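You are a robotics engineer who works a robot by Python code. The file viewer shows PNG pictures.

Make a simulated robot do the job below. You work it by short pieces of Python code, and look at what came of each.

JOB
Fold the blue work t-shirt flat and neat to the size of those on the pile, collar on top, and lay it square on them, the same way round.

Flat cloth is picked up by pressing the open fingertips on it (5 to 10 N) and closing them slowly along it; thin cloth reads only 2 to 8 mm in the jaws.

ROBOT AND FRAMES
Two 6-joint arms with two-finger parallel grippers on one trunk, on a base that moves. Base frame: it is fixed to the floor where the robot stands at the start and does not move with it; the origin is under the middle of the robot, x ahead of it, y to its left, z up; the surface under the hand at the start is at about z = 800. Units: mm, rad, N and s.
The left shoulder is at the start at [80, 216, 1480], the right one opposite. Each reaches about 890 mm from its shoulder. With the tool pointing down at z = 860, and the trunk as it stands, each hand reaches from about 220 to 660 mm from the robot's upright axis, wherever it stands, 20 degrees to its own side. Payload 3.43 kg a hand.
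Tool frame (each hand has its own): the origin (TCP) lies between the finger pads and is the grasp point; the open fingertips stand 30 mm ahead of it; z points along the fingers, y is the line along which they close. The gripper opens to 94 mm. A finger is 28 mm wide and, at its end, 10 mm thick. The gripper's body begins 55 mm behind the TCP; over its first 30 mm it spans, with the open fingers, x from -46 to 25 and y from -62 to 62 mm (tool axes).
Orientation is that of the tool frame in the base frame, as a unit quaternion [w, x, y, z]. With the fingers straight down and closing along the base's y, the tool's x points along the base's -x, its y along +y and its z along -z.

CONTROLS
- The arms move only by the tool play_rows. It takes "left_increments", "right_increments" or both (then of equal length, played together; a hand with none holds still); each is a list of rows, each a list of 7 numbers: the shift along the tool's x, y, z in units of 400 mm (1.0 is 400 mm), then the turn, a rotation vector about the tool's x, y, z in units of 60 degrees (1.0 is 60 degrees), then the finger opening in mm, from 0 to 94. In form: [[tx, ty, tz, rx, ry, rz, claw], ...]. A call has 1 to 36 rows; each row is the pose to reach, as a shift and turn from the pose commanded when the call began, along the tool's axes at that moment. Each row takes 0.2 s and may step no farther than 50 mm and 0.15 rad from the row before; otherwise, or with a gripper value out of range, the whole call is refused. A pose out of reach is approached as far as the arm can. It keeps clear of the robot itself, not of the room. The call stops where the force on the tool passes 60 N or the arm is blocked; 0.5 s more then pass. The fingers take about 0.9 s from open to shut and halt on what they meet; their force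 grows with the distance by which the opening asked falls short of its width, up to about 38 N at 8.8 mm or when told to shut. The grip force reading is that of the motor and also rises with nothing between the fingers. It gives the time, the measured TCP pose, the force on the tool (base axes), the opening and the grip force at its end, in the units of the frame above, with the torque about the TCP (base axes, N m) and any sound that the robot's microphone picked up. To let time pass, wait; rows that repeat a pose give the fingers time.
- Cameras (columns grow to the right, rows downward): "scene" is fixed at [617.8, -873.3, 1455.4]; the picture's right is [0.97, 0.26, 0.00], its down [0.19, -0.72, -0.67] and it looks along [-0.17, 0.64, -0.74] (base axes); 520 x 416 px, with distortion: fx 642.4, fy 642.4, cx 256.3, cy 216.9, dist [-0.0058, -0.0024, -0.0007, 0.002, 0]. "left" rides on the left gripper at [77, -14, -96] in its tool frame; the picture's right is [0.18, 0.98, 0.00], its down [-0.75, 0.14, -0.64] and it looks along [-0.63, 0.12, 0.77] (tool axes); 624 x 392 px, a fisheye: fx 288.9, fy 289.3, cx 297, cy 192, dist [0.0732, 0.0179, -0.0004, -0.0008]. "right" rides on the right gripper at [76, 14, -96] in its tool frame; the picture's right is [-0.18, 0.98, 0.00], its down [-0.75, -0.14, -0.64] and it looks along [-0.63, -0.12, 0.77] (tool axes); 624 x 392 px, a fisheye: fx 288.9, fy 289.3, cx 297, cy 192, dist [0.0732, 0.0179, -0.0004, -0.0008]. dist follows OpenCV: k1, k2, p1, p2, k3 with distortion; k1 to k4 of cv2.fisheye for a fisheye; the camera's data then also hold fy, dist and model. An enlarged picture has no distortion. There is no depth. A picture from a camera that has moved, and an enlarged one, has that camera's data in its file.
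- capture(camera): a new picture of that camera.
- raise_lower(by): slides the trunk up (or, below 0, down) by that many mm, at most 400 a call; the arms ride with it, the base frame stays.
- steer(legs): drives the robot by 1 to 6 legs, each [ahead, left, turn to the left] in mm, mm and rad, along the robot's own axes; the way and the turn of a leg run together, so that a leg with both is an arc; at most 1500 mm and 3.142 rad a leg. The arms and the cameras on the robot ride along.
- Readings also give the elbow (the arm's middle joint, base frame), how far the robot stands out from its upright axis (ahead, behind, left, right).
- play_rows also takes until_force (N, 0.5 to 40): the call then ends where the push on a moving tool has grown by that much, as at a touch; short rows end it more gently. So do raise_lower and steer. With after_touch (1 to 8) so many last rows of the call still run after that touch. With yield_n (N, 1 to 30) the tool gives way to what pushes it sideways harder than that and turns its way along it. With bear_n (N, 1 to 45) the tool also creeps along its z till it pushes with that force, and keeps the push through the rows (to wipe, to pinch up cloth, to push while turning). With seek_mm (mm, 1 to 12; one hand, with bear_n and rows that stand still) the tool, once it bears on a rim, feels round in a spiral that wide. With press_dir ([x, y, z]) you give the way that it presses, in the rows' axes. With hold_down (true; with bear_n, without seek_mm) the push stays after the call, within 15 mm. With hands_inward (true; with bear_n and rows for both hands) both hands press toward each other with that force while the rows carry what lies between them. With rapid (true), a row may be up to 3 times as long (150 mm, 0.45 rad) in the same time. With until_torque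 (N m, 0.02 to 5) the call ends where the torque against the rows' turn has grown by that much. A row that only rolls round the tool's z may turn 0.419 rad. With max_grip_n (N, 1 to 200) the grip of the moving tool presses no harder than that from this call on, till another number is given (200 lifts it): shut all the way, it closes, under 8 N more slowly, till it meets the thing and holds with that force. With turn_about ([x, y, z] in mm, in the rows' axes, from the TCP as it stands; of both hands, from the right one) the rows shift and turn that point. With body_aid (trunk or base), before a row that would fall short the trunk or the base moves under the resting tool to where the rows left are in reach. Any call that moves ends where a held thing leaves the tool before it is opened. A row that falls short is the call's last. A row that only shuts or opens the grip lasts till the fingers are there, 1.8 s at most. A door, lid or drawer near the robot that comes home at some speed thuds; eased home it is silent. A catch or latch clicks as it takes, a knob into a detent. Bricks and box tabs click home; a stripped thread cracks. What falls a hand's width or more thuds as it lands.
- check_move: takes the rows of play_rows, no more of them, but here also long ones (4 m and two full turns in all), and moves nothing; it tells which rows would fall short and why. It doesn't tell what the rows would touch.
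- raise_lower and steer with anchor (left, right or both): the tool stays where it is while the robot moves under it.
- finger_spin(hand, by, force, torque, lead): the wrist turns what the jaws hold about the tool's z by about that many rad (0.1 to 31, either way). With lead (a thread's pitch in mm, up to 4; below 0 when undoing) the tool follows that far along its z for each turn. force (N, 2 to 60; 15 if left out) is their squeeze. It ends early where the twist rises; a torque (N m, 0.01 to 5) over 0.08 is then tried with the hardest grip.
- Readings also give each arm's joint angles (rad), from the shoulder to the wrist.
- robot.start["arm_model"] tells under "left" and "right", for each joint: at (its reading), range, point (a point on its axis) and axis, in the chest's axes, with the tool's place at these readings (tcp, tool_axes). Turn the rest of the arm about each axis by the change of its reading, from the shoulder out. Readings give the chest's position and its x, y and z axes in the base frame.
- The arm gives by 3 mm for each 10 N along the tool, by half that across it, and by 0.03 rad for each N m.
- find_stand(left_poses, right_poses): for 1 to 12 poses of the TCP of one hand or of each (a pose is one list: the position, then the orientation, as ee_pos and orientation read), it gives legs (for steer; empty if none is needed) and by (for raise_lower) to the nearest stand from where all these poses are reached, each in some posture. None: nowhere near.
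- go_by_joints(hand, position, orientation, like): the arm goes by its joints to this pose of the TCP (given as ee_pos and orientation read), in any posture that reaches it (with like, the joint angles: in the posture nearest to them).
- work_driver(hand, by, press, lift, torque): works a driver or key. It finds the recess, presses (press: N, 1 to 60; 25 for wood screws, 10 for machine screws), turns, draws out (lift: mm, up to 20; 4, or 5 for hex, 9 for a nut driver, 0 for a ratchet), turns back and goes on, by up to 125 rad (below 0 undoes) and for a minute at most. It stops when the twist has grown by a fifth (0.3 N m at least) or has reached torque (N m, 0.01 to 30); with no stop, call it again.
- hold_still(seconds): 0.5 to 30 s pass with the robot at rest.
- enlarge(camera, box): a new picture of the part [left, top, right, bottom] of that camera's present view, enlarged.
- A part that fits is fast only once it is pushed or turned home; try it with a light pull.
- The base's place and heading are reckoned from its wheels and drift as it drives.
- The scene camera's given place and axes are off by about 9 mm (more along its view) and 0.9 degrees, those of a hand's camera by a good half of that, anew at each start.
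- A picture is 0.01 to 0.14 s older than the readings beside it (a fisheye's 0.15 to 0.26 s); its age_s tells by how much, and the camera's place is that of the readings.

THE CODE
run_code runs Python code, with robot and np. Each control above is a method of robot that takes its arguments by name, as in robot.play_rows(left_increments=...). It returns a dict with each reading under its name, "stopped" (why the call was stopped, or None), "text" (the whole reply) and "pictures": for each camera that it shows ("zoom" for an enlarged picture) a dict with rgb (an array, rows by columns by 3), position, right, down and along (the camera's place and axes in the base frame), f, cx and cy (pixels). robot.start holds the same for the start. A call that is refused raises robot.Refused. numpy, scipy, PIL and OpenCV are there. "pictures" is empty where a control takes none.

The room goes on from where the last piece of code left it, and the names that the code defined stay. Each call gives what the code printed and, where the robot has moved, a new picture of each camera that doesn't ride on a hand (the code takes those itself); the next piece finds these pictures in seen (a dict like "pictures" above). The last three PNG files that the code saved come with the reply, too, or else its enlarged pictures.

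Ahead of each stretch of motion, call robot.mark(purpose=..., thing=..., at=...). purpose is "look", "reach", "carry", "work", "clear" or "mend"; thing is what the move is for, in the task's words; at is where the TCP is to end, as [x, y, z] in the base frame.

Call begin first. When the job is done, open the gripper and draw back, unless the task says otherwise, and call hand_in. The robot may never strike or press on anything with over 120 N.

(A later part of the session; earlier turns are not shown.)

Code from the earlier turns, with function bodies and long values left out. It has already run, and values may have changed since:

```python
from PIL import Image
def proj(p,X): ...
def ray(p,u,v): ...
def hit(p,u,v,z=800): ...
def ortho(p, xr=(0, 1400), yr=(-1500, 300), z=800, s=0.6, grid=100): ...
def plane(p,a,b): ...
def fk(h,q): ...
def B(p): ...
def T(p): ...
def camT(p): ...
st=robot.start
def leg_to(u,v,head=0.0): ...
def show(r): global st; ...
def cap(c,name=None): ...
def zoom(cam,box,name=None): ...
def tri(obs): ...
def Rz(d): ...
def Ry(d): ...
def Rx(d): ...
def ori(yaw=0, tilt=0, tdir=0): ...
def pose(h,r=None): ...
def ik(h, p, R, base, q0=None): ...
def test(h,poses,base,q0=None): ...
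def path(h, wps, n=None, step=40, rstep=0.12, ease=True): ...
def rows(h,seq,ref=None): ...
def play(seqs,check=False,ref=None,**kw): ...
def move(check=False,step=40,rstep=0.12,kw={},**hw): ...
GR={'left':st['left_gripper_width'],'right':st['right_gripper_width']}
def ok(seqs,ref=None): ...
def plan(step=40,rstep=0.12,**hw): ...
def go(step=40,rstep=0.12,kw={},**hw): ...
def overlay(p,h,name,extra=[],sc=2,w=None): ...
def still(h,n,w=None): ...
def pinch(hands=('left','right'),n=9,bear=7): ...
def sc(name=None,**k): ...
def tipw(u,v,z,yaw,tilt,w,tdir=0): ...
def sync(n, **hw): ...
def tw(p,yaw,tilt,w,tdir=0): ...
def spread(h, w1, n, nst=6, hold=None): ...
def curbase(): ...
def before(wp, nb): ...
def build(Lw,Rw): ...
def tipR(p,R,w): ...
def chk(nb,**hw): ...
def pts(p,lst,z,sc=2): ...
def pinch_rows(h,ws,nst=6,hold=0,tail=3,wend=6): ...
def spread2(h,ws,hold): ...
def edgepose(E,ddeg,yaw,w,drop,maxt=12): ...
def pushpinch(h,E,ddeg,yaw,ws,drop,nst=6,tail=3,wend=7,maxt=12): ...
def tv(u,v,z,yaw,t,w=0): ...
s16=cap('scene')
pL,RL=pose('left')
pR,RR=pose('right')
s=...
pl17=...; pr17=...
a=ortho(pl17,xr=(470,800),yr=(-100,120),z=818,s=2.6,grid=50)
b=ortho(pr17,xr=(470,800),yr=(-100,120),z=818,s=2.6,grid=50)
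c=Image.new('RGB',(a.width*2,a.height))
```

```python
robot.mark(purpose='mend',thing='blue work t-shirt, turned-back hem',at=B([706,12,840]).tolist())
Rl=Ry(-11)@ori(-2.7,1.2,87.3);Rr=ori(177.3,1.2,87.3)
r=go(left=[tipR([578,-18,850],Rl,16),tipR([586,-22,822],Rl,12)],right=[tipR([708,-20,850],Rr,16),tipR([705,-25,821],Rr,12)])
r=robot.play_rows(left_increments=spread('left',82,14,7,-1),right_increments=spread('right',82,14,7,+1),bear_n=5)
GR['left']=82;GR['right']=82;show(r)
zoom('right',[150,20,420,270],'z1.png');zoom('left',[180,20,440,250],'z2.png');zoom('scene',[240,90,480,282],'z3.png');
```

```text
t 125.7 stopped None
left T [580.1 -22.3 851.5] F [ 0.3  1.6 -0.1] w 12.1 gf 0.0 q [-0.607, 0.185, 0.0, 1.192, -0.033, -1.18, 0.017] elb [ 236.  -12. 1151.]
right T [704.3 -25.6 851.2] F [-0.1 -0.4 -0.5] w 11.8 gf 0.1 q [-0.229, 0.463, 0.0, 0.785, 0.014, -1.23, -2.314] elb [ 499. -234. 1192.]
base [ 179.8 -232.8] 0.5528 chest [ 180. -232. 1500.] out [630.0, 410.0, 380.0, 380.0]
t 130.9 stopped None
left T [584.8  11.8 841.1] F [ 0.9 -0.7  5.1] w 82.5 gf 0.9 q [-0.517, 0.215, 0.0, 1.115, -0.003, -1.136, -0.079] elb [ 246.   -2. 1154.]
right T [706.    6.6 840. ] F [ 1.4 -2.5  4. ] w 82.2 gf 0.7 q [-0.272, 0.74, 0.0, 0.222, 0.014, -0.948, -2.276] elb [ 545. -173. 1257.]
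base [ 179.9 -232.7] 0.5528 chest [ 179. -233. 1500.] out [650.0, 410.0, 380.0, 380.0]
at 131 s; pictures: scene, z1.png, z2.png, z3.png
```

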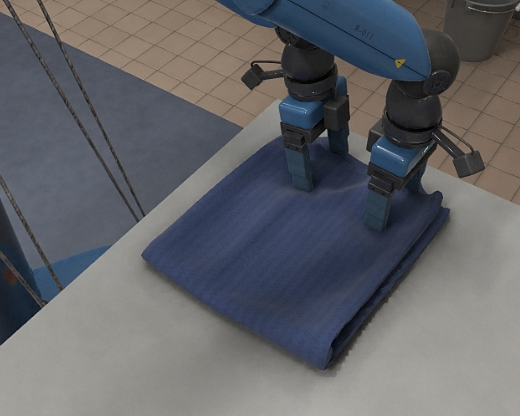

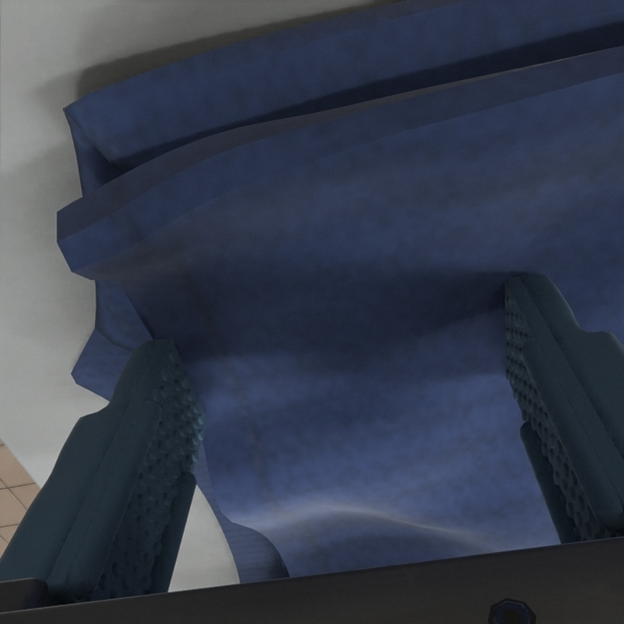

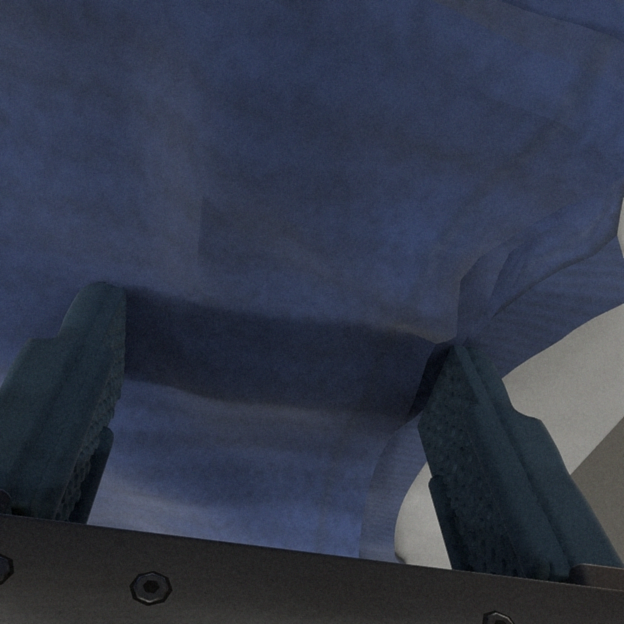

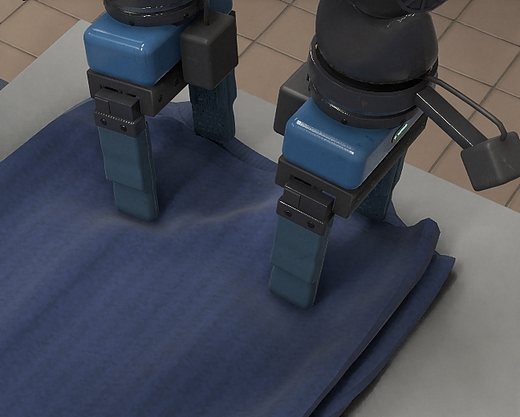

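```python
cb=curbase();nb=(cb[0],cb[1],cb[2],1365)
EL=[526,12,845];ER=[742,3,845];DD=267.3
Lf=(*edgepose(EL,DD,-2.7,64,7.3),64);Rf=(*edgepose(ER,DD,177.3,66,7.3),66)
test('right',[edgepose([742,3,808],DD,177.3,w,7.3,15) for w in (66,40,14)]+[Rf[:2]],nb)
test('left',[edgepose([526,12,808],DD,-2.7,w,7.3,15) for w in (66,40,14)]+[Lf[:2]],nb)
chk(nb,left=[Lf]+[(*edgepose([526,12,808],DD,-2.7,w,7.3,15),w) for w in (64,40,14)],right=[Rf]+[(*edgepose([742,3,808],DD,177.3,w,7.3,15),w) for w in (66,40,14)])
```

```text
right [744.  39. 834.] err 0.0 q [-0.3   0.75  0.67 -0.07 -1.5  -2.24] elb [ 541. -169. 1124.]
right [743.  28. 834.] err 0.0 q [-0.3   0.77  0.61 -0.11 -1.53 -2.23] elb [ 544. -164. 1131.]
right [743.  18. 835.] err 0.0 q [-0.31  0.8   0.54 -0.16 -1.55 -2.22] elb [ 548. -157. 1140.]
right [744.  39. 871.] err 0.0 q [-0.3   0.71  0.86 -0.07 -1.65 -2.25] elb [ 535. -176. 1114.]
left [528.  48. 834.] err 0.0 q [-0.36  0.13  1.64  0.11 -1.8  -0.22] elb [ 216.    9. 1011.]
left [527.  37. 834.] err 0.0 q [-0.35  0.13  1.63  0.18 -1.81 -0.21] elb [ 217.   10. 1011.]
left [527.  27. 835.] err 0.0 q [-0.34  0.13  1.62  0.26 -1.82 -0.21] elb [ 218.   11. 1011.]
left [528.  47. 871.] err 0.0 q [-0.36  0.14  1.74  0.12 -1.91 -0.2 ] elb [ 221.   10. 1012.]
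(np.float64(179.86480092569394), np.float64(-232.74925002663377), np.float64(31.671606548459472), 1365) every row is in reach
at 131 s; pictures: scene
```

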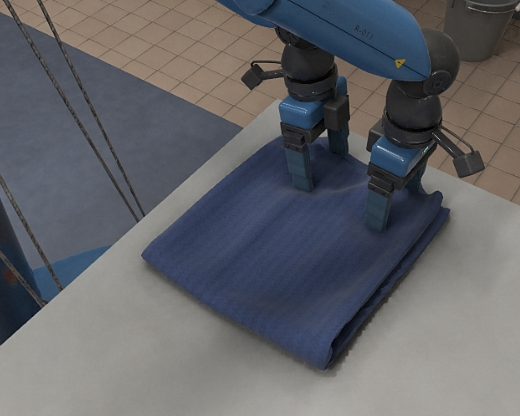

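```python
robot.mark(purpose='reach',thing='folded blue work t-shirt, shoulder corners',at=B([742,38,834]).tolist())
pL,RL=pose('left');pR,RR=pose('right')
r=go(left=[(pL+[-3,0,32],RL,82),before(Lf,nb)],right=[(pR+[0,-1,32],RR,82),before(Rf,nb)])
s18=sc('o.png',xr=(430,830),yr=(-330,130),s=2,z=812)
r=robot.raise_lower(by=1365-st['chest position'][2]);show(r)
zr=zoom('right',[150,10,420,250]);zl=zoom('left',[190,10,460,250]);overlay(zr,'right','z1.png',sc=1);overlay(zl,'left','z2.png',sc=1)
```

```text
t 133.2 stopped None
left T [ 527.1   46.7 1003.3] F [ 2.4  1.9 -0.4] w 63.2 gf 0.0 q [-0.37, 0.141, 0.0, 1.738, 0.11, -1.899, -0.204] elb [ 219.   10. 1147.]
right T [ 743.7   40.8 1004.2] F [ 0.3 -0.1 -0.6] w 65.1 gf 0.1 q [-0.291, 0.7, 0.0, 0.866, -0.066, -1.646, -2.244] elb [ 534. -176. 1247.]
base [ 179.9 -232.7] 0.5528 chest [ 180. -232. 1500.] out [710.0, 410.0, 380.0, 380.0]
t 135.5 stopped None
left T [527.5  47.  869.2] F [ 0.3  2.1 -0.1] w 63.2 gf 0.0 q [-0.368, 0.143, 0.0, 1.737, 0.11, -1.901, -0.206] elb [ 220.   10. 1012.]
right T [743.9  39.9 869.5] F [ 0.7 -0.4 -0.6] w 65.1 gf 0.1 q [-0.29, 0.698, 0.0, 0.867, -0.066, -1.648, -2.244] elb [ 534. -177. 1112.]
base [ 179.9 -232.7] 0.5528 chest [ 179. -232. 1365.] out [710.0, 410.0, 380.0, 380.0]
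at 135 s; pictures: scene, o.png, z1.png, z2.png
```

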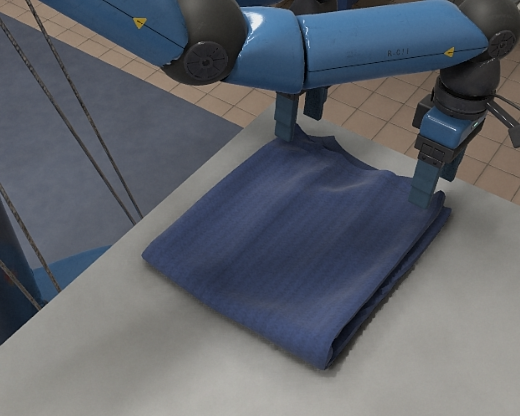

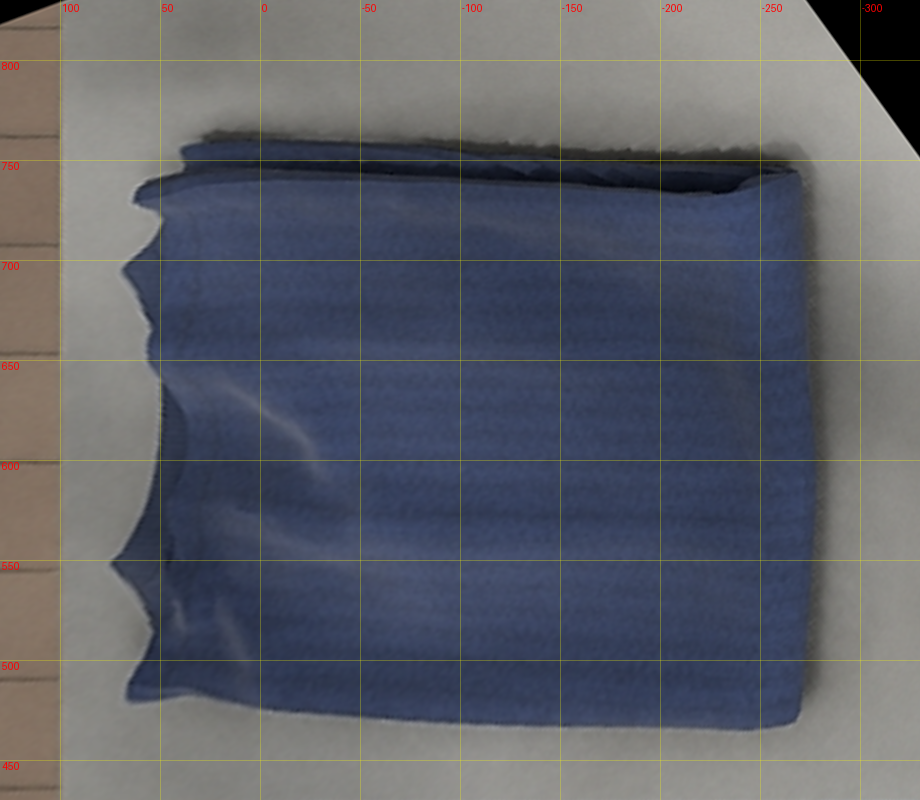

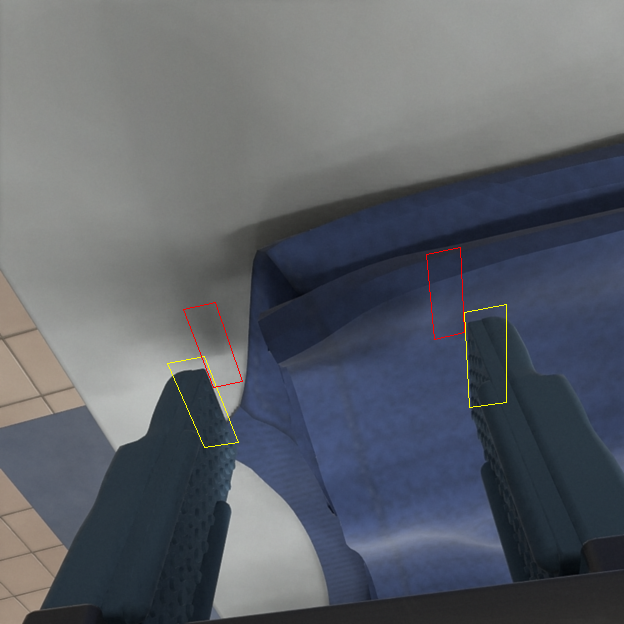

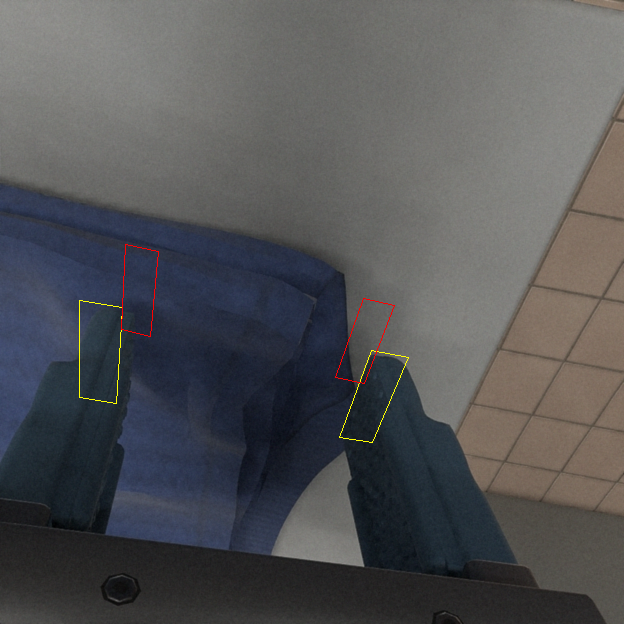

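```python
EL=[525,15,815];ER=[742,4,815]
r=go(step=20,left=[(*edgepose(EL,DD,-2.7,64,7.3),64)],right=[(*edgepose(ER,DD,177.3,66,7.3),66)])
robot.mark(purpose='work',thing='folded blue work t-shirt, pinch the shoulder corners',at=B([743,18,835]).tolist())
wl=[58,52,46,41,36,31,26,21,0];wr=[60,54,48,42,36,31,26,21,0]
r=robot.play_rows(left_increments=pushpinch('left',EL,DD,-2.7,wl,7.3,7,4,14,15),right_increments=pushpinch('right',ER,DD,177.3,wr,7.3,7,4,14,15),bear_n=8)
GR['left']=0;GR['right']=0;show(r)
zr=zoom('right',[170,20,400,220],'z1.png');zl=zoom('left',[200,20,430,220],'z2.png');zoom('scene',[240,90,480,282],'z3.png');
```

```text
t 136.5 stopped None
left T [526.9  50.2 840.7] F [0.5 1.2 0.7] w 63.2 gf 0.0 q [-0.358, 0.136, 0.0, 1.656, 0.112, -1.822, -0.215] elb [ 217.   10. 1011.]
right T [743.5  40.3 840.5] F [-0.5 -0.3  0. ] w 65.1 gf 0.1 q [-0.293, 0.728, 0.0, 0.723, -0.072, -1.536, -2.241] elb [ 538. -171. 1119.]
base [ 179.9 -232.7] 0.5528 chest [ 180. -232. 1365.] out [710.0, 410.0, 380.0, 380.0]
t 140.9 stopped None
left T [525.1  29.1 835.7] F [0.5 3.1 7.2] w 8.7 gf 37.9 q [-0.333, 0.134, 0.0, 1.621, 0.264, -1.813, -0.209] elb [ 216.   12. 1011.]
right T [741.4  19.3 839. ] F [0.  0.  8.4] w 10.8 gf 34.3 q [-0.304, 0.796, 0.0, 0.567, -0.162, -1.571, -2.215] elb [ 547. -157. 1138.]
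base [ 179.9 -232.7] 0.5528 chest [ 178. -232. 1365.] out [710.0, 410.0, 380.0, 380.0]
at 142 s; pictures: scene, z1.png, z2.png, z3.png
```

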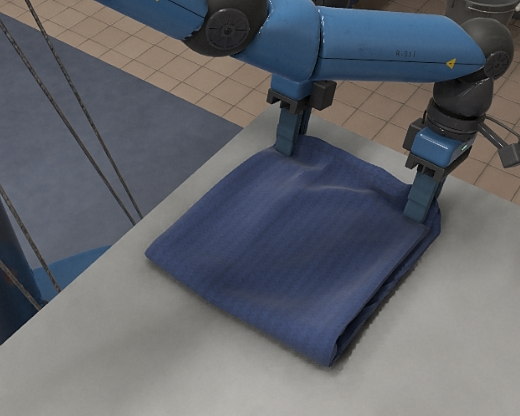

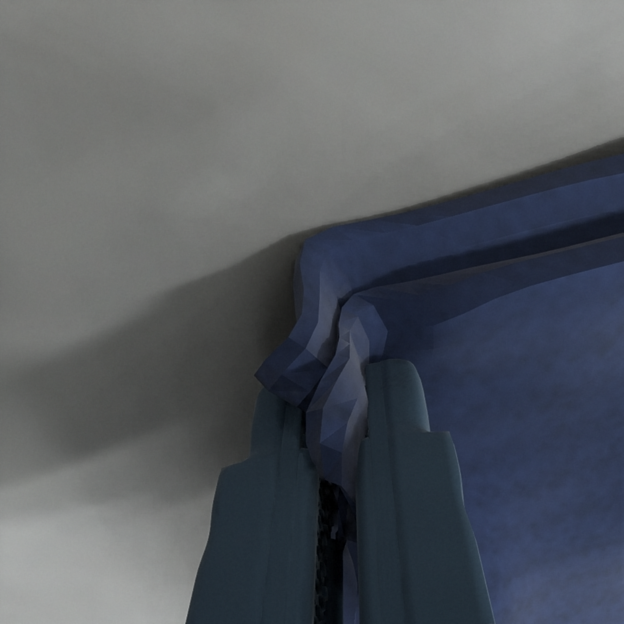

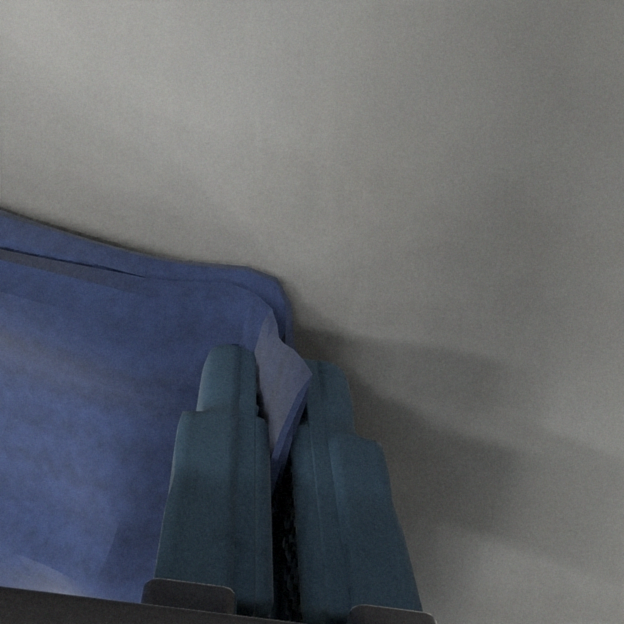

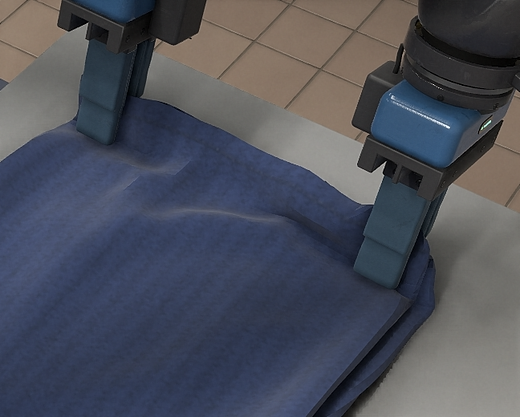

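```python
robot.mark(purpose='carry',thing='folded blue work t-shirt to the pile',at=B([600,-980,880]).tolist())
r=robot.raise_lower(by=60);show(r)
cap('right','r.png');cap('left','l.png');zoom('scene',[220,50,500,274],'z3.png');
```

```text
t 142.8 stopped None
left T [525.5  28.8 892.3] F [ 1.2  2.3 -1.5] w 8.7 gf 37.0 q [-0.337, 0.133, 0.0, 1.616, 0.262, -1.812, -0.209] elb [ 216.   12. 1071.]
right T [742.3  18.4 894.2] F [-1.3 -1.4 -0.8] w 9.9 gf 30.9 q [-0.302, 0.792, 0.0, 0.562, -0.161, -1.564, -2.215] elb [ 547. -157. 1197.]
base [ 179.9 -232.7] 0.5528 chest [ 180. -232. 1425.] out [710.0, 410.0, 380.0, 380.0]
at 144 s; pictures: scene, r.png, l.png, z3.png
```

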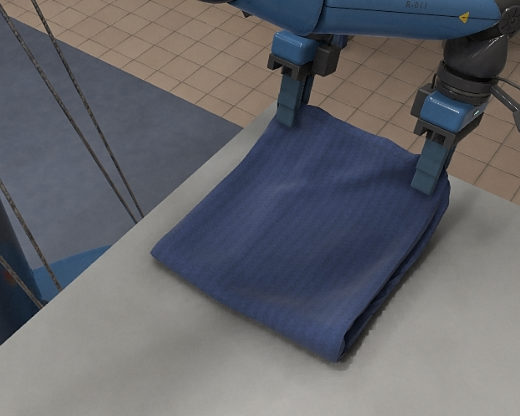

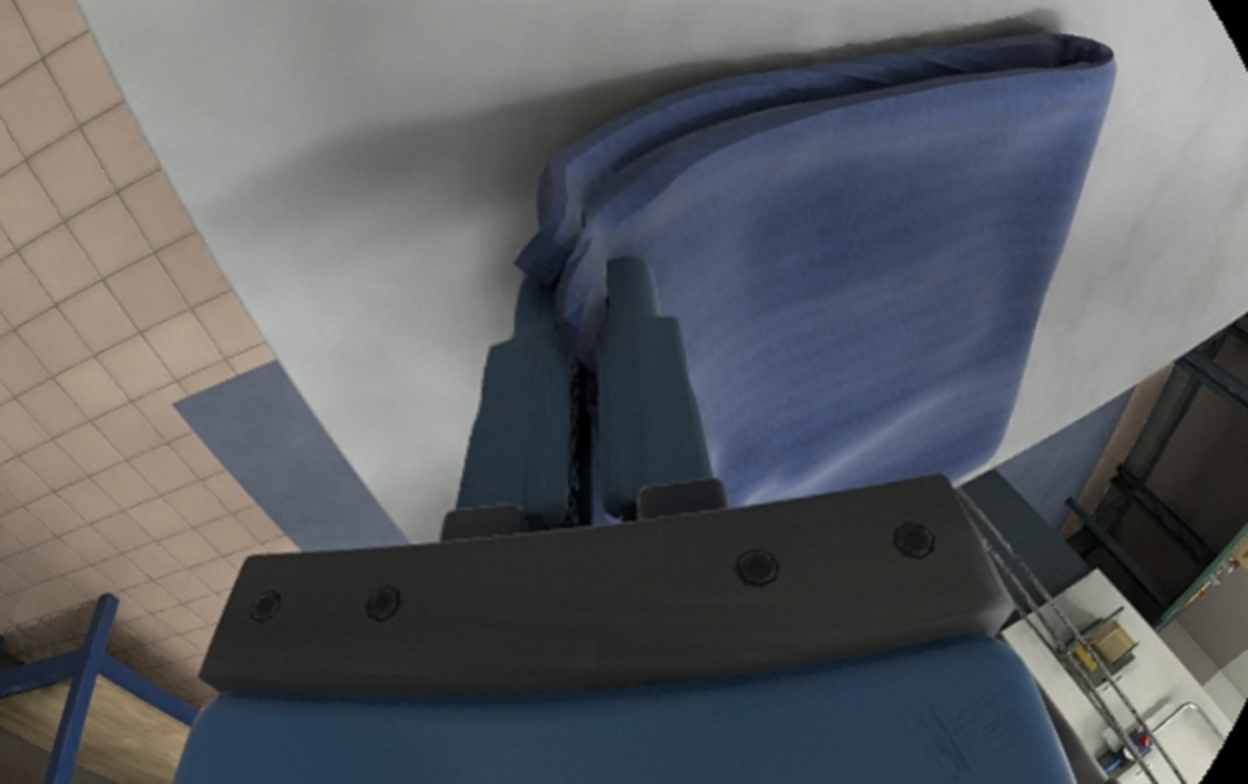

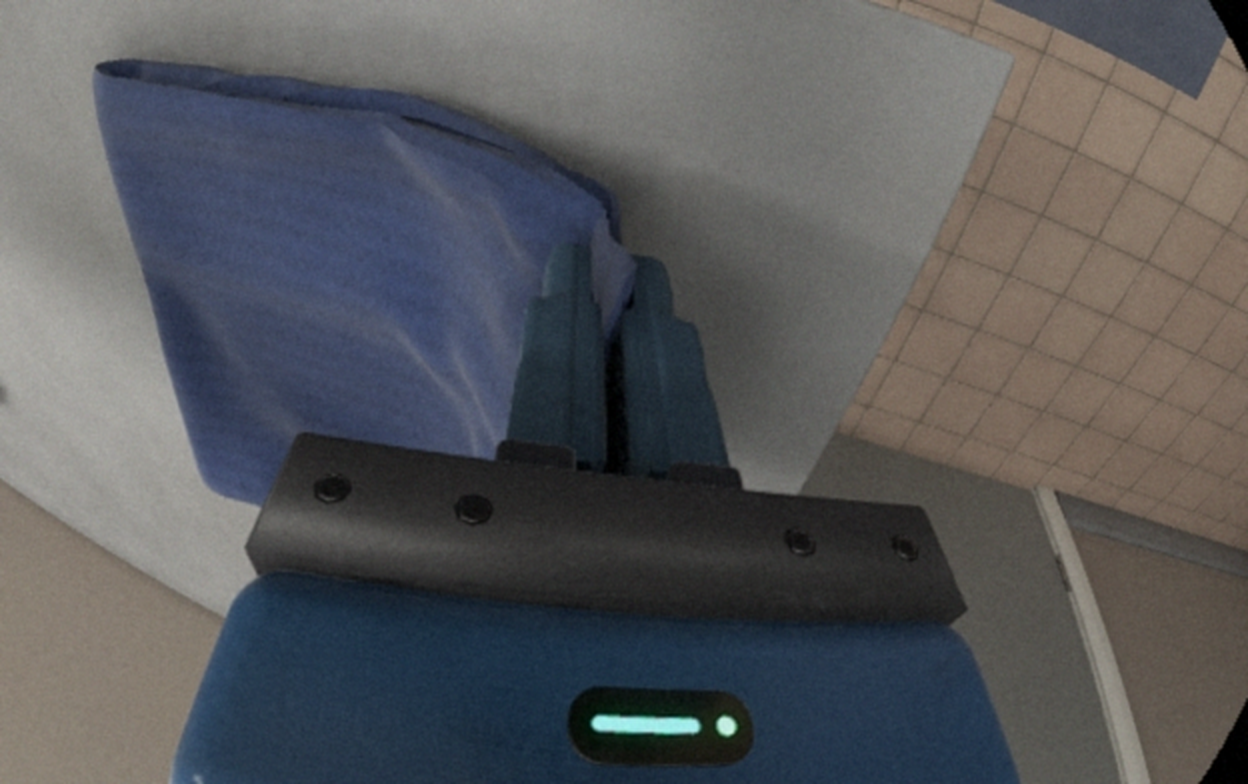

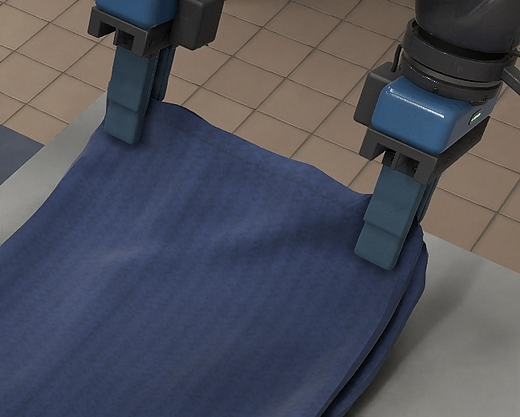

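```python
tl=pose('left');tr=pose('right')
tipL=tl[0]+30*tl[1][:,2];tipRr=tr[0]+30*tr[1][:,2];print(tipL,tipRr,np.linalg.norm(tipL-tipRr))
HS=np.linalg.norm((tipL-tipRr)[:2])/2
def pair(u,v,z,N,t,w=0):
    e=np.array([np.cos(np.radians(N+90)),np.sin(np.radians(N+90))])*HS
    return tipw(u+e[0],v+e[1],z,N-90,t,w,N),tipw(u-e[0],v-e[1],z,N+90,t,w,N)
cb=curbase();nb=(cb[0],cb[1],cb[2],1505)
WP=[(634,16,945,87.3,-15),(636,0,1000,82,-4),(645,-10,1050,68,10),(655,-5,1100,50,22),(660,10,1152,33,30)]
test('left',[pair(*w)[0][:2] for w in WP],nb);test('right',[pair(*w)[1][:2] for w in WP],nb)
C=(115,-990,13,1505)
WP2=[(880,-820,1152,13,35),(900,-815,1120,13,38),(800,-838,1030,13,42),(690,-863,930,13,45),(610,-882,870,13,45),(610,-882,860,13,0)]
test('left',[pair(*w)[0][:2] for w in WP2],C);test('right',[pair(*w)[1][:2] for w in WP2],C)
```

```text
[525.15764026  20.93563453 863.34156256] [741.8887594   10.5777415  865.24231882] 216.98681256295052
left [526.  29. 974.] err 0.0 q [-0.33  0.13  1.62  0.26 -1.82 -0.21] elb [ 217.   12. 1151.]
left [ 529.   17. 1030.] err 0.0 q [-0.46  0.15  1.8   0.07 -1.96 -0.21] elb [2.230e+02 1.000e+00 1.152e+03]
left [ 542.   26. 1080.] err 2.5 q [-0.55  0.17  1.92 -0.18 -2.01 -0.47] elb [ 233.   -7. 1155.]
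left [ 565.   56. 1128.] err 0.0 q [-0.54  0.19  2.03 -0.31 -1.94 -0.86] elb [ 239.   -6. 1156.]
left [ 588.   93. 1178.] err 0.0 q [-0.43  0.23  2.12 -0.23 -1.86 -1.24] elb [ 251.    7. 1160.]
right [743.  19. 974.] err 0.0 q [-0.31  0.82  0.51 -0.16 -1.54 -2.21] elb [ 550. -155. 1284.]
right [ 744.  -13. 1030.] err 0.0 q [-0.22  0.54  1.21 -0.04 -1.81 -2.24] elb [ 517. -222. 1214.]
right [ 744.  -55. 1080.] err 0.0 q [-0.11  0.37  1.64  0.09 -1.86 -2.07] elb [ 491. -274. 1180.]
right [ 731.  -83. 1128.] err 0.0 q [-0.07  0.23  1.97  0.09 -1.83 -1.78] elb [ 456. -305. 1160.]
right [ 707.  -89. 1178.] err 0.0 q [-0.17  0.17  2.2  -0.08 -1.85 -1.46] elb [ 434. -309. 1154.]
left [ 839. -718. 1177.] err 0.0 q [-0.2   0.74  1.21 -0.12 -1.35 -1.38] elb [ 415. -754. 1262.]
left [ 858. -713. 1144.] err 0.0 q [-0.19  0.75  1.07 -0.13 -1.16 -1.37] elb [ 418. -753. 1265.]
left [ 756. -737. 1052.] err 0.0 q [-0.24  0.35  1.42 -0.18 -1.06 -1.3 ] elb [ 304. -764. 1178.]
left [ 645. -762.  951.] err 0.0 q [-0.32  0.02  1.52 -0.31 -0.8  -1.12] elb [ 189. -766. 1144.]
left [ 565. -781.  891.] err 0.0 q [-0.41 -0.15  1.5  -0.47 -0.67 -0.89] elb [ 127. -759. 1141.]
left [ 586. -776.  890.] err 0.0 q [-0.26  0.26  1.21 -0.   -1.47 -1.31] elb [ 274. -766. 1165.]
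right [ 888. -930. 1177.] err 0.0 q [-0.18  0.73  1.22 -0.1  -1.35 -1.4 ] elb [  489. -1077.  1260.]
right [ 906. -925. 1144.] err 0.0 q [-0.17  0.74  1.08 -0.11 -1.17 -1.39] elb [  491. -1076.  1263.]
right [ 805. -948. 1052.] err 0.0 q [-0.21  0.34  1.43 -0.16 -1.06 -1.33] elb [  383. -1115.  1177.]
right [ 694. -973.  951.] err 0.0 q [-0.29  0.01  1.53 -0.28 -0.8  -1.16] elb [  277. -1162.  1143.]
right [ 614. -992.  891.] err 0.0 q [-0.37 -0.16  1.51 -0.44 -0.65 -0.95] elb [  223. -1195.  1142.]
right [ 634. -988.  890.] err 0.0 q [-0.23  0.25  1.22  0.   -1.47 -1.34] elb [  354. -1126.  1164.]
at 144 s; pictures: none, as the robot has not moved
```

```python
r=robot.raise_lower(by=80);show(r)
WP=[(638,2,1000,82,-2),(648,-8,1050,68,15),(658,-3,1100,50,25),(665,12,1155,33,32)]
s=sync(22,left=[pair(*w)[0] for w in WP],right=[pair(*w)[1] for w in WP])
if ok(s):
    r=play(s)
    cap('right','r.png');cap('left','l.png')
```

```text
t 147.1 stopped None
left T [525.7  28.5 971.6] F [ 0.9  3.  -1.2] w 8.7 gf 36.9 q [-0.337, 0.134, 0.0, 1.613, 0.262, -1.806, -0.209] elb [ 216.   12. 1151.]
right T [742.   18.6 974.1] F [-0.  -0.4  0.4] w 9.9 gf 30.6 q [-0.302, 0.796, 0.0, 0.557, -0.161, -1.56, -2.213] elb [ 547. -157. 1278.]
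base [ 179.9 -232.7] 0.5528 chest [ 180. -232. 1505.] out [710.0, 410.0, 380.0, 380.0]
t 152.0 stopped None
left T [ 593.3   93.2 1181.5] F [ 1.   0.8 -2.4] w 8.4 gf 35.4 q [-0.45, 0.227, 0.0, 2.115, -0.255, -1.827, -1.237] elb [ 250.    6. 1160.]
right T [ 712.   -88.5 1180.9] F [-0.6  1.  -0.8] w 9.3 gf 28.0 q [-0.154, 0.164, 0.0, 2.206, -0.066, -1.819, -1.473] elb [ 434. -310. 1154.]
base [ 179.9 -232.7] 0.5528 chest [ 180. -232. 1505.] out [560.0, 410.0, 380.0, 380.0]
at 152 s; pictures: scene, r.png, l.png
```

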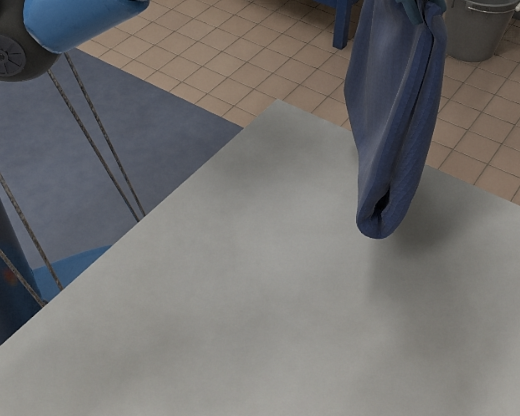

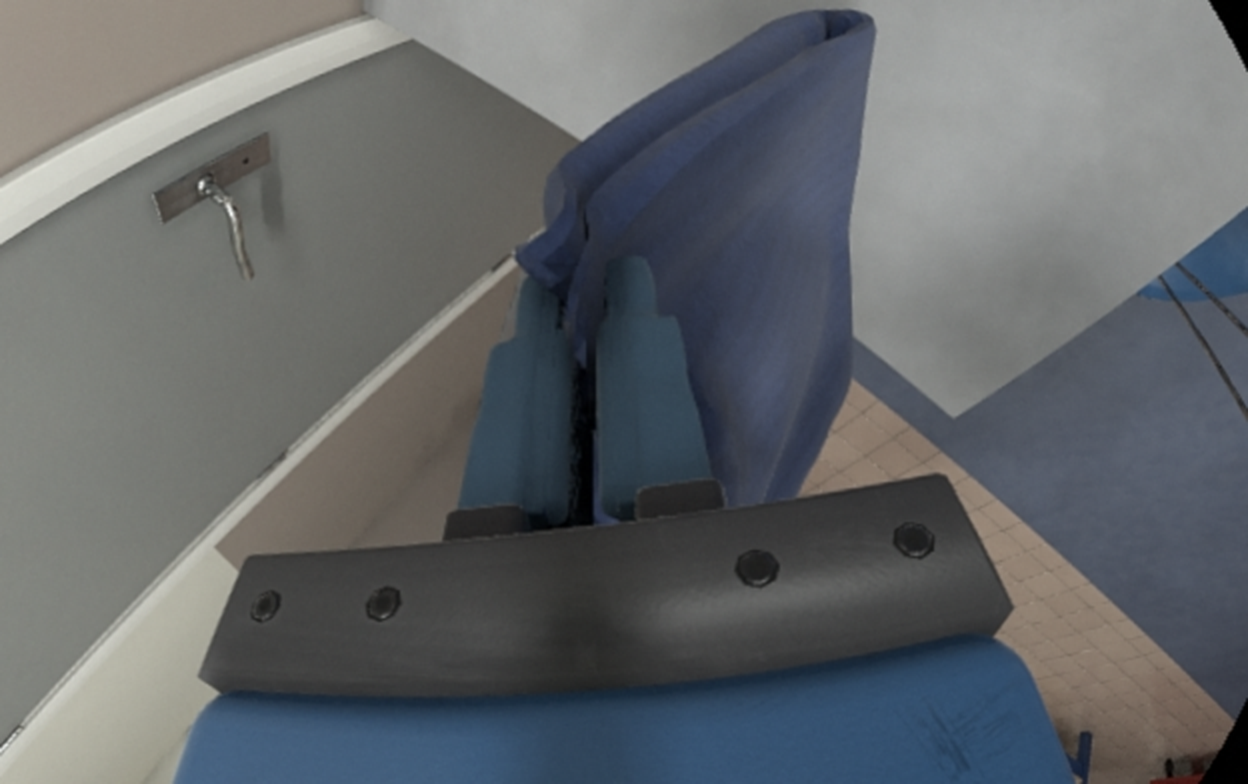

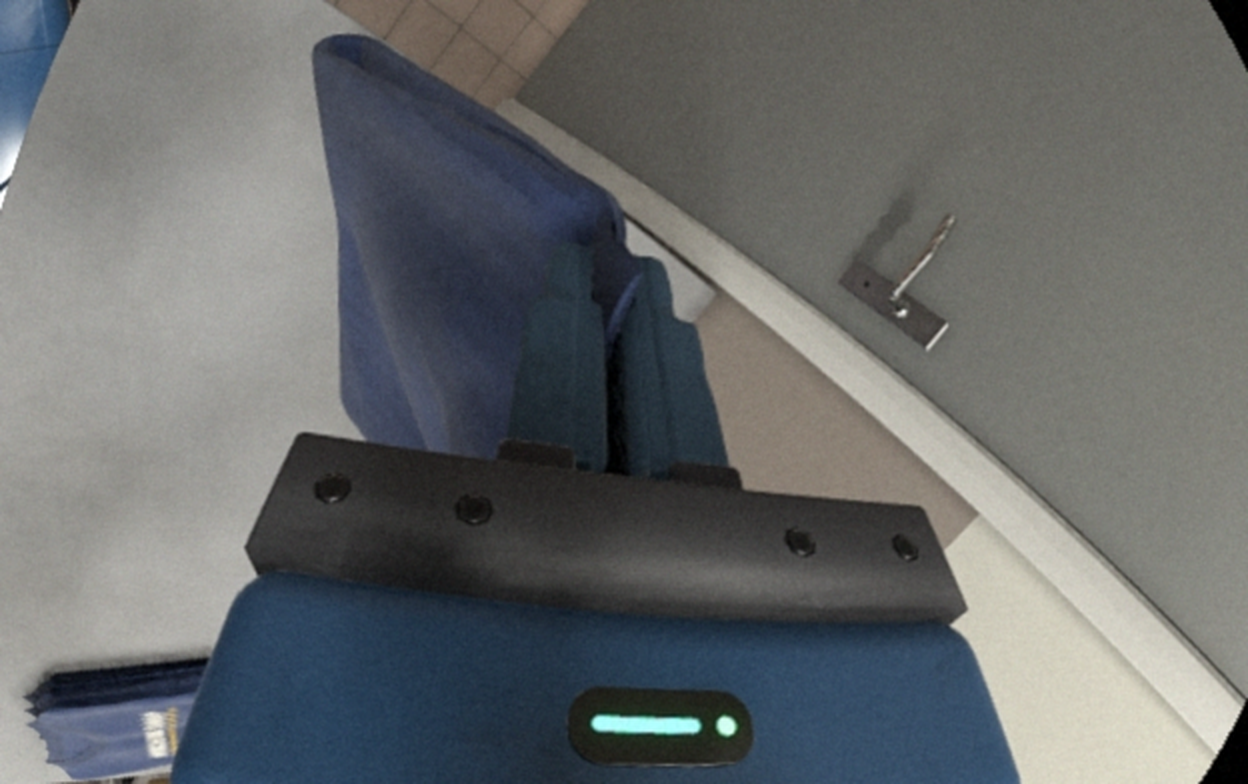

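```python
pl19=cap('left');pr19=cap('right');s19=cap('scene')
print('right bottom',tri([(pr19,855/2,14/2),(s19,377,238)]))
print('left bottom',tri([(pl19,326/2,42/2),(pr19,851/2,385/2)]))
print('right bottom',tri([(pl19,343/2,403/2),(pr19,868/2,20/2)]))
print('table corner',pts(pr19,[(955,417),(1247,210)],800),'pile tip',pts(pl19,[(24,697)],803))
```

```text
right bottom (array([ 724.3, -117.8,  879.4]), array([5.4, 5.4]))
left bottom (array([574.7, 104.2, 896. ]), array([5., 5.]))
right bottom (array([ 719.5, -120.6,  901.7]), array([0.2, 0.2]))
table corner [[440.8, 127.5], [435.2, -174.7]] pile tip [[538.6, -789.1]]
at 153 s; pictures: none, as the robot has not moved
```

```python
r=robot.steer(legs=[leg_to(105,-985,np.radians(12.5))]);show(r)
pl20=cap('left','l.png');pr20=cap('right','r.png')
a=ortho(pl20,xr=(400,1000),yr=(-1200,-600),z=838,s=1.2,grid=50);b=ortho(pr20,xr=(400,1000),yr=(-1200,-600),z=838,s=1.2,grid=50)
c=Image.new('RGB',(a.width*2,a.height));c.paste(a,(0,0));c.paste(b,(a.width,0));c.save('o.png')
```

```text
t 158.4 stopped None
left T [ 611.3 -834.  1180.9] F [ 1.8  0.5 -2.3] w 8.4 gf 36.4 q [-0.45, 0.227, 0.0, 2.117, -0.255, -1.826, -1.236] elb [ 258. -806. 1160.]
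right T [  664.9 -1044.3  1180.7] F [ 1.2 -0.3 -0.5] w 9.3 gf 28.4 q [-0.154, 0.164, 0.0, 2.206, -0.066, -1.819, -1.475] elb [  329. -1165.  1154.]
base [  112.3 -1009. ] 0.2268 chest [  115. -1007.  1505.] out [560.0, 410.0, 360.0, 370.0]
at 159 s; pictures: scene, l.png, r.png, o.png
```

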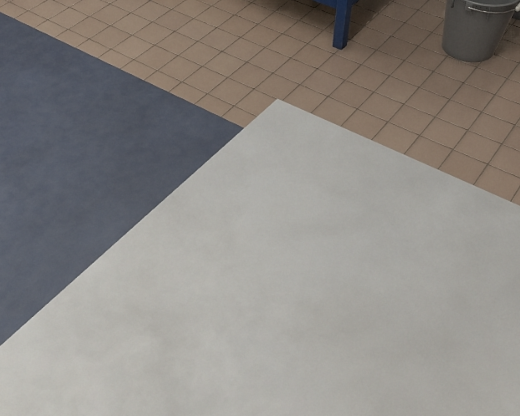

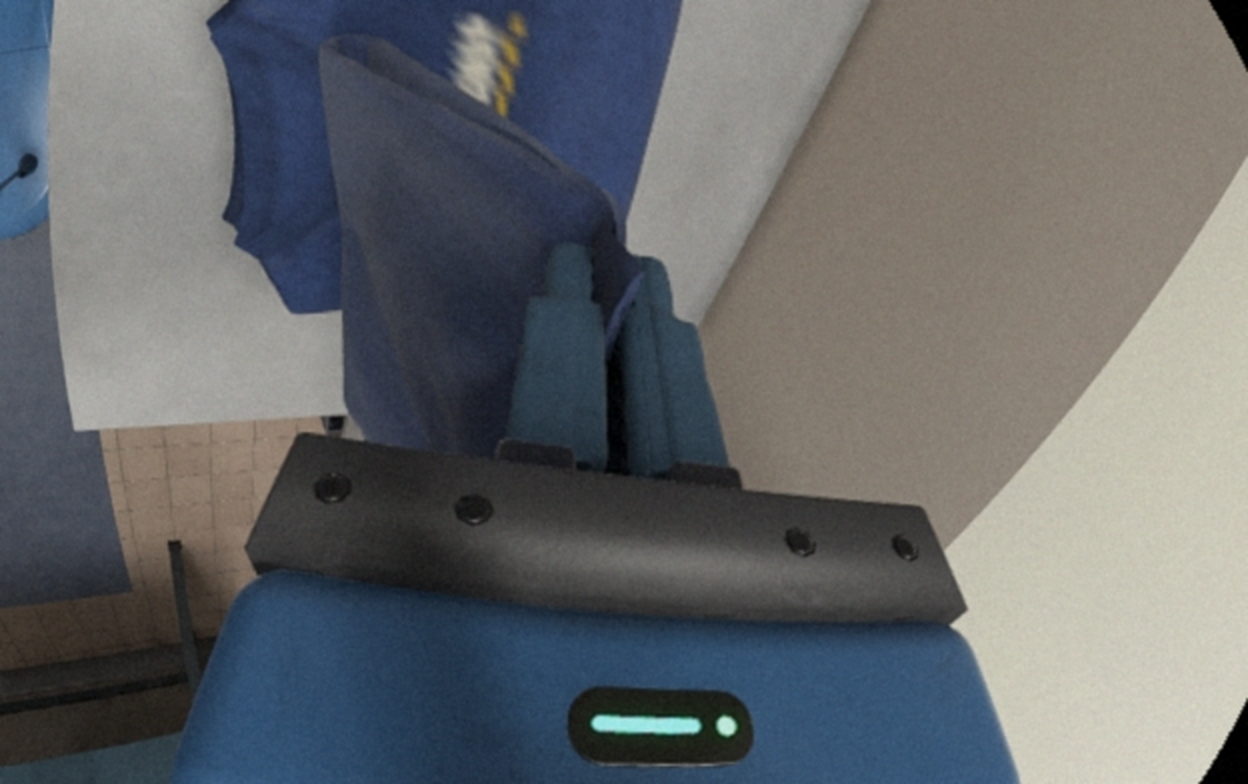

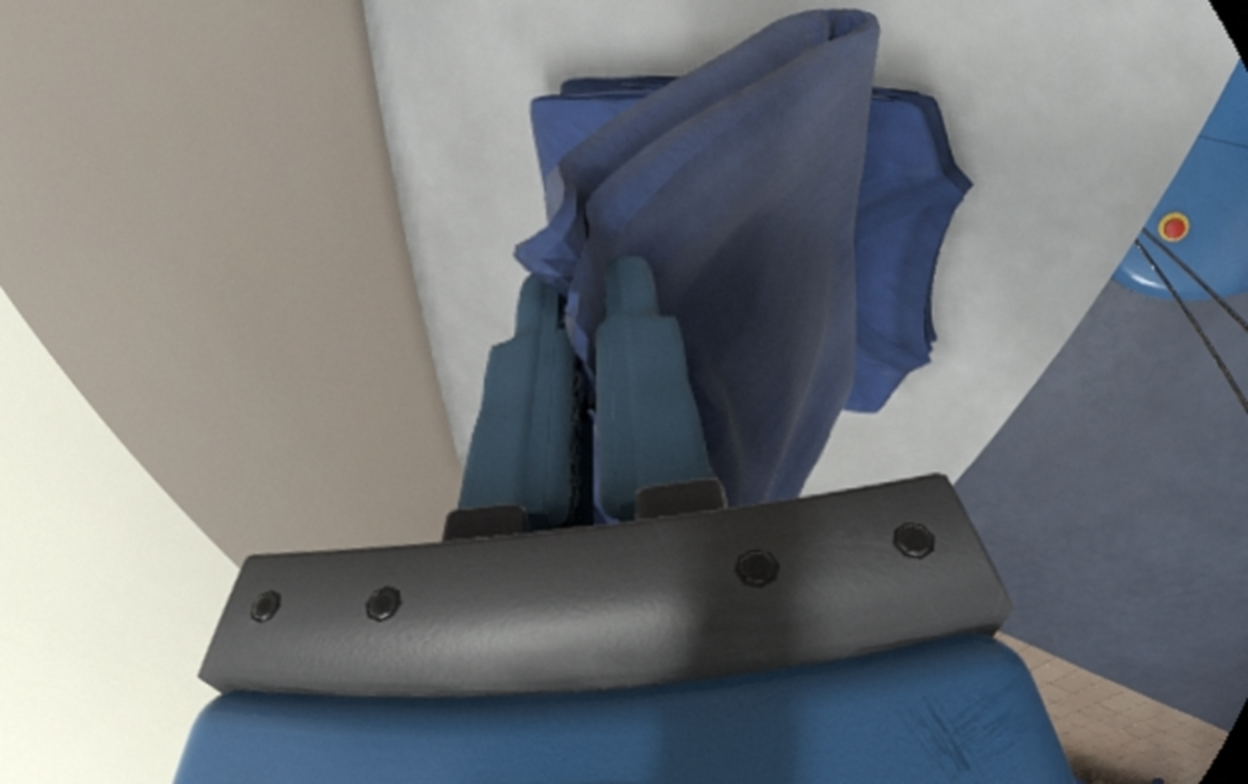

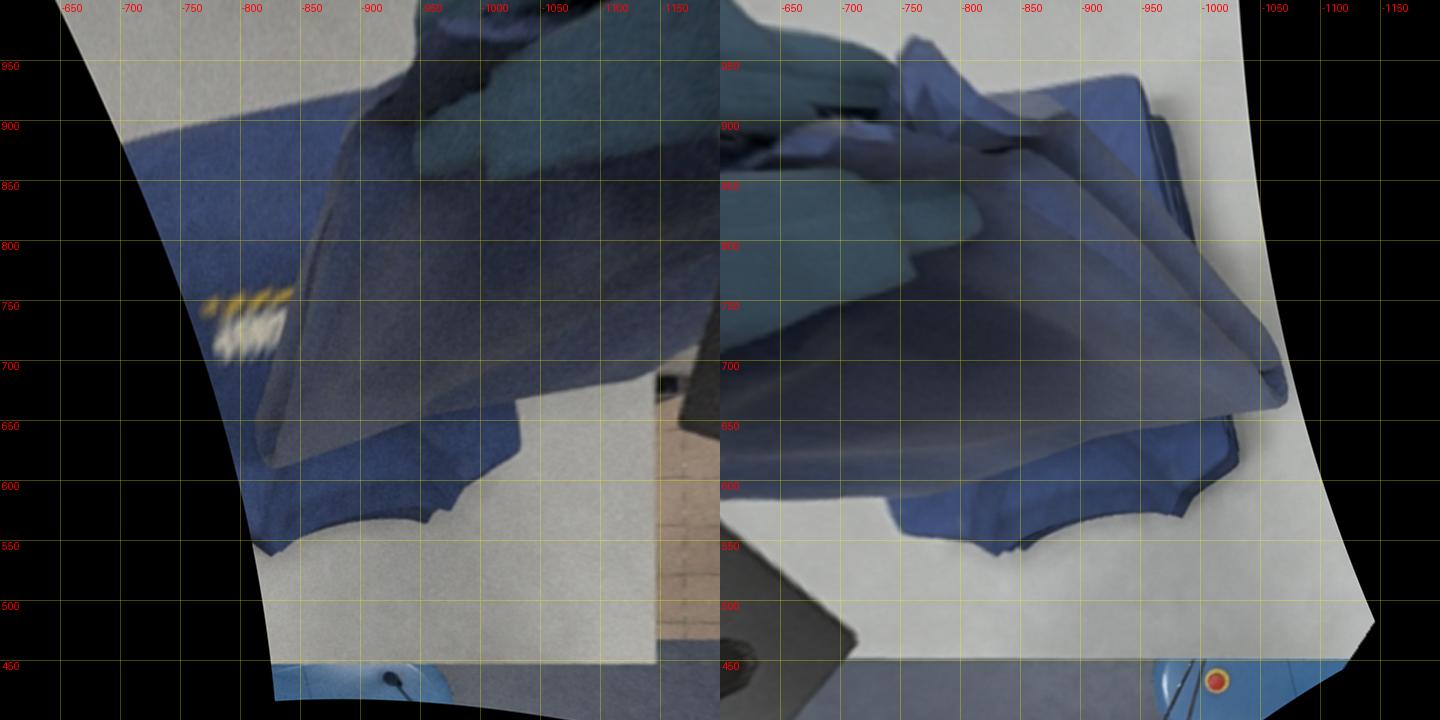

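```python
zl=zoom('left',[80,0,200,175],'z1.png');zr=zoom('right',[390,30,510,220],'z2.png');zr3=zoom('right',[250,25,350,105],'z3.png')
```

```text
at 159 s; pictures: z1.png, z2.png, z3.png
```

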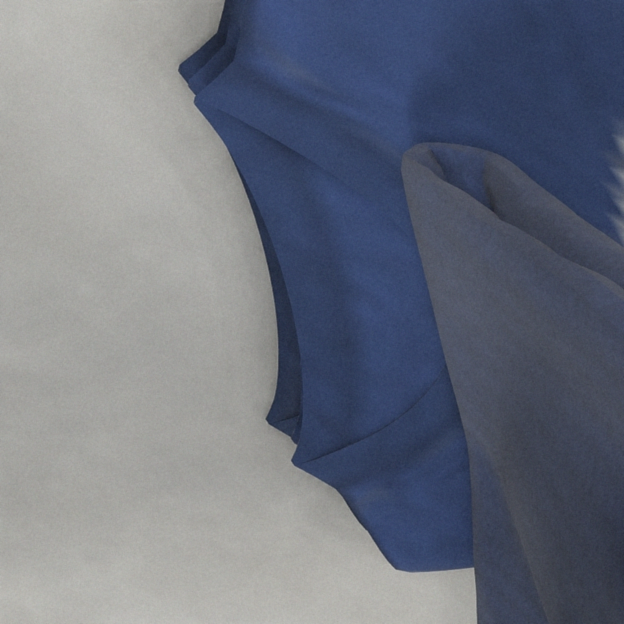

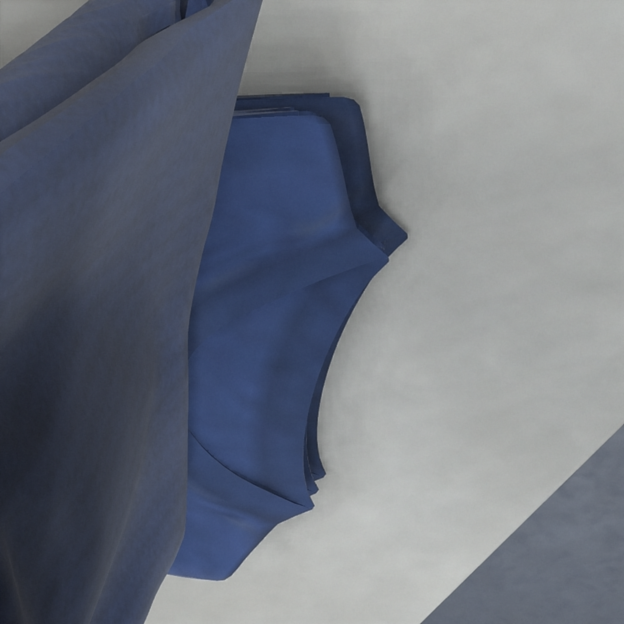

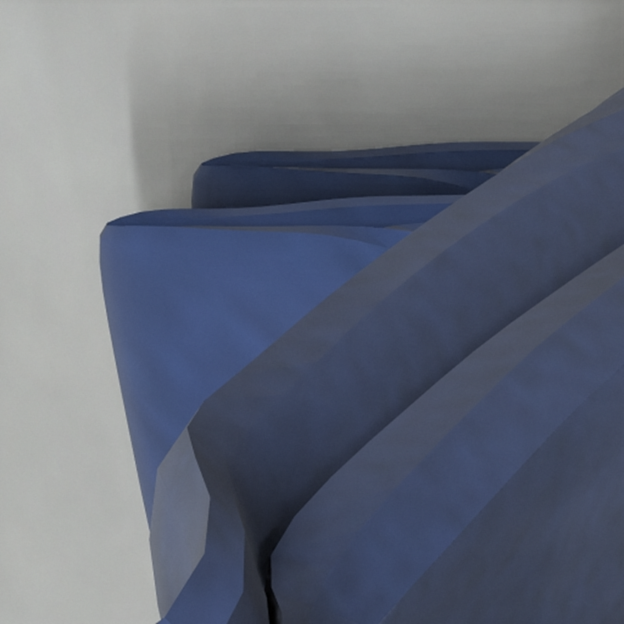

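```python
print('top L tip',tri([(zl,195,101),(zr,313,507)]))
print('top R tip',tri([(zl,292,461),(zr,388,260)]))
print('top R corner',tri([(zl,398,569),(zr,331,121)]))
print('bot L tip',tri([(zl,179,69),(zr,325,476)]))
print('bot R tip',tri([(zl,267,419),(zr,407,237)]))
for z in (836,843): print(z,'Lcorner',pts(zr,[(225,580)],z,1),'far R',pts(zr3,[(103,228)],z,1),'right edge',pts(zr,[(235,115)],z,1),pts(zr3,[(430,200)],z,1),'far edge',pts(pl20,[(683,0),(628,215)],z))
print('table edge',pts(pl20,[(53,0),(75,429)],800),pts(pr20,[(1240,60),(955,482)],800))
```

```text
top L tip (array([ 539. , -834.1,  844.1]), array([2.4, 2.4]))
top R tip (array([ 572.5, -974. ,  841.1]), array([2.4, 2.4]))
top R corner (array([  621. , -1026.1,   852. ]), array([2.9, 2.9]))
bot L tip (array([ 535.4, -830.3,  805.7]), array([2.3, 2.3]))
bot R tip (array([ 565.5, -971. ,  801.7]), array([2.4, 2.4]))
836 Lcorner [[553.4, -748.6]] far R [[936.8, -945.5]] right edge [[656.6, -1017.5]] [[828.6, -975.4]] far edge [[884.0, -700.4], [929.5, -905.8]]
843 Lcorner [[554.6, -755.1]] far R [[931.6, -948.7]] right edge [[656.0, -1019.5]] [[825.1, -978.1]] far edge [[878.1, -701.6], [922.9, -903.6]]
table edge [[439.1, -830.5], [440.9, -1179.0]] [[433.9, -1121.6], [435.2, -671.7]]
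at 159 s; pictures: none, as the robot has not moved
```

```python
NP=13.3;P0=np.array([555.,-901.]);ea=np.array([np.cos(np.radians(NP)),np.sin(np.radians(NP))]);el=np.array([-ea[1],ea[0]])
def pp(a,l,z,t,w=0,N=None):
    m=P0+a*ea+l*el;return pair(m[0],m[1],z,NP if N is None else N,t,w)
def go2(W,n):
    s=sync(n,left=[w[0] for w in W],right=[w[1] for w in W])
    if not ok(s): raise RuntimeError('reach')
    return play(s)
W2=[pp(352,3.5,1098,38),pp(290,3.5,1055,42),pp(205,3.5,985,48),pp(135,3.5,922,55),pp(80,3.5,866,60)]
a={'left_increments':rows('left',[w[0] for w in W2]),'right_increments':rows('right',[w[1] for w in W2])};print(robot.check_move(**a)['text'])
r=go2([pp(250,0,1155,34),pp(364,3.5,1135,36)],13)
pl21=cap('left','l.png');pr21=cap('right','r.png')
```

```text
every row is in reach
t 163.1 stopped None
left T [ 866.5 -714.1 1159.2] F [ 1.7  1.3 -0.3] w 8.4 gf 35.8 q [-0.164, 0.815, 0.0, 1.004, -0.112, -1.201, -1.393] elb [ 433. -763. 1284.]
right T [ 916.1 -924.4 1159.5] F [ 1.3 -0.4 -0.1] w 9.3 gf 27.6 q [-0.194, 0.833, 0.0, 0.972, -0.12, -1.185, -1.374] elb [  508. -1081.  1288.]
base [  112.2 -1009.4] 0.2268 chest [  115. -1008.  1505.] out [830.0, 410.0, 360.0, 370.0]
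at 164 s; pictures: scene, l.png, r.png
```

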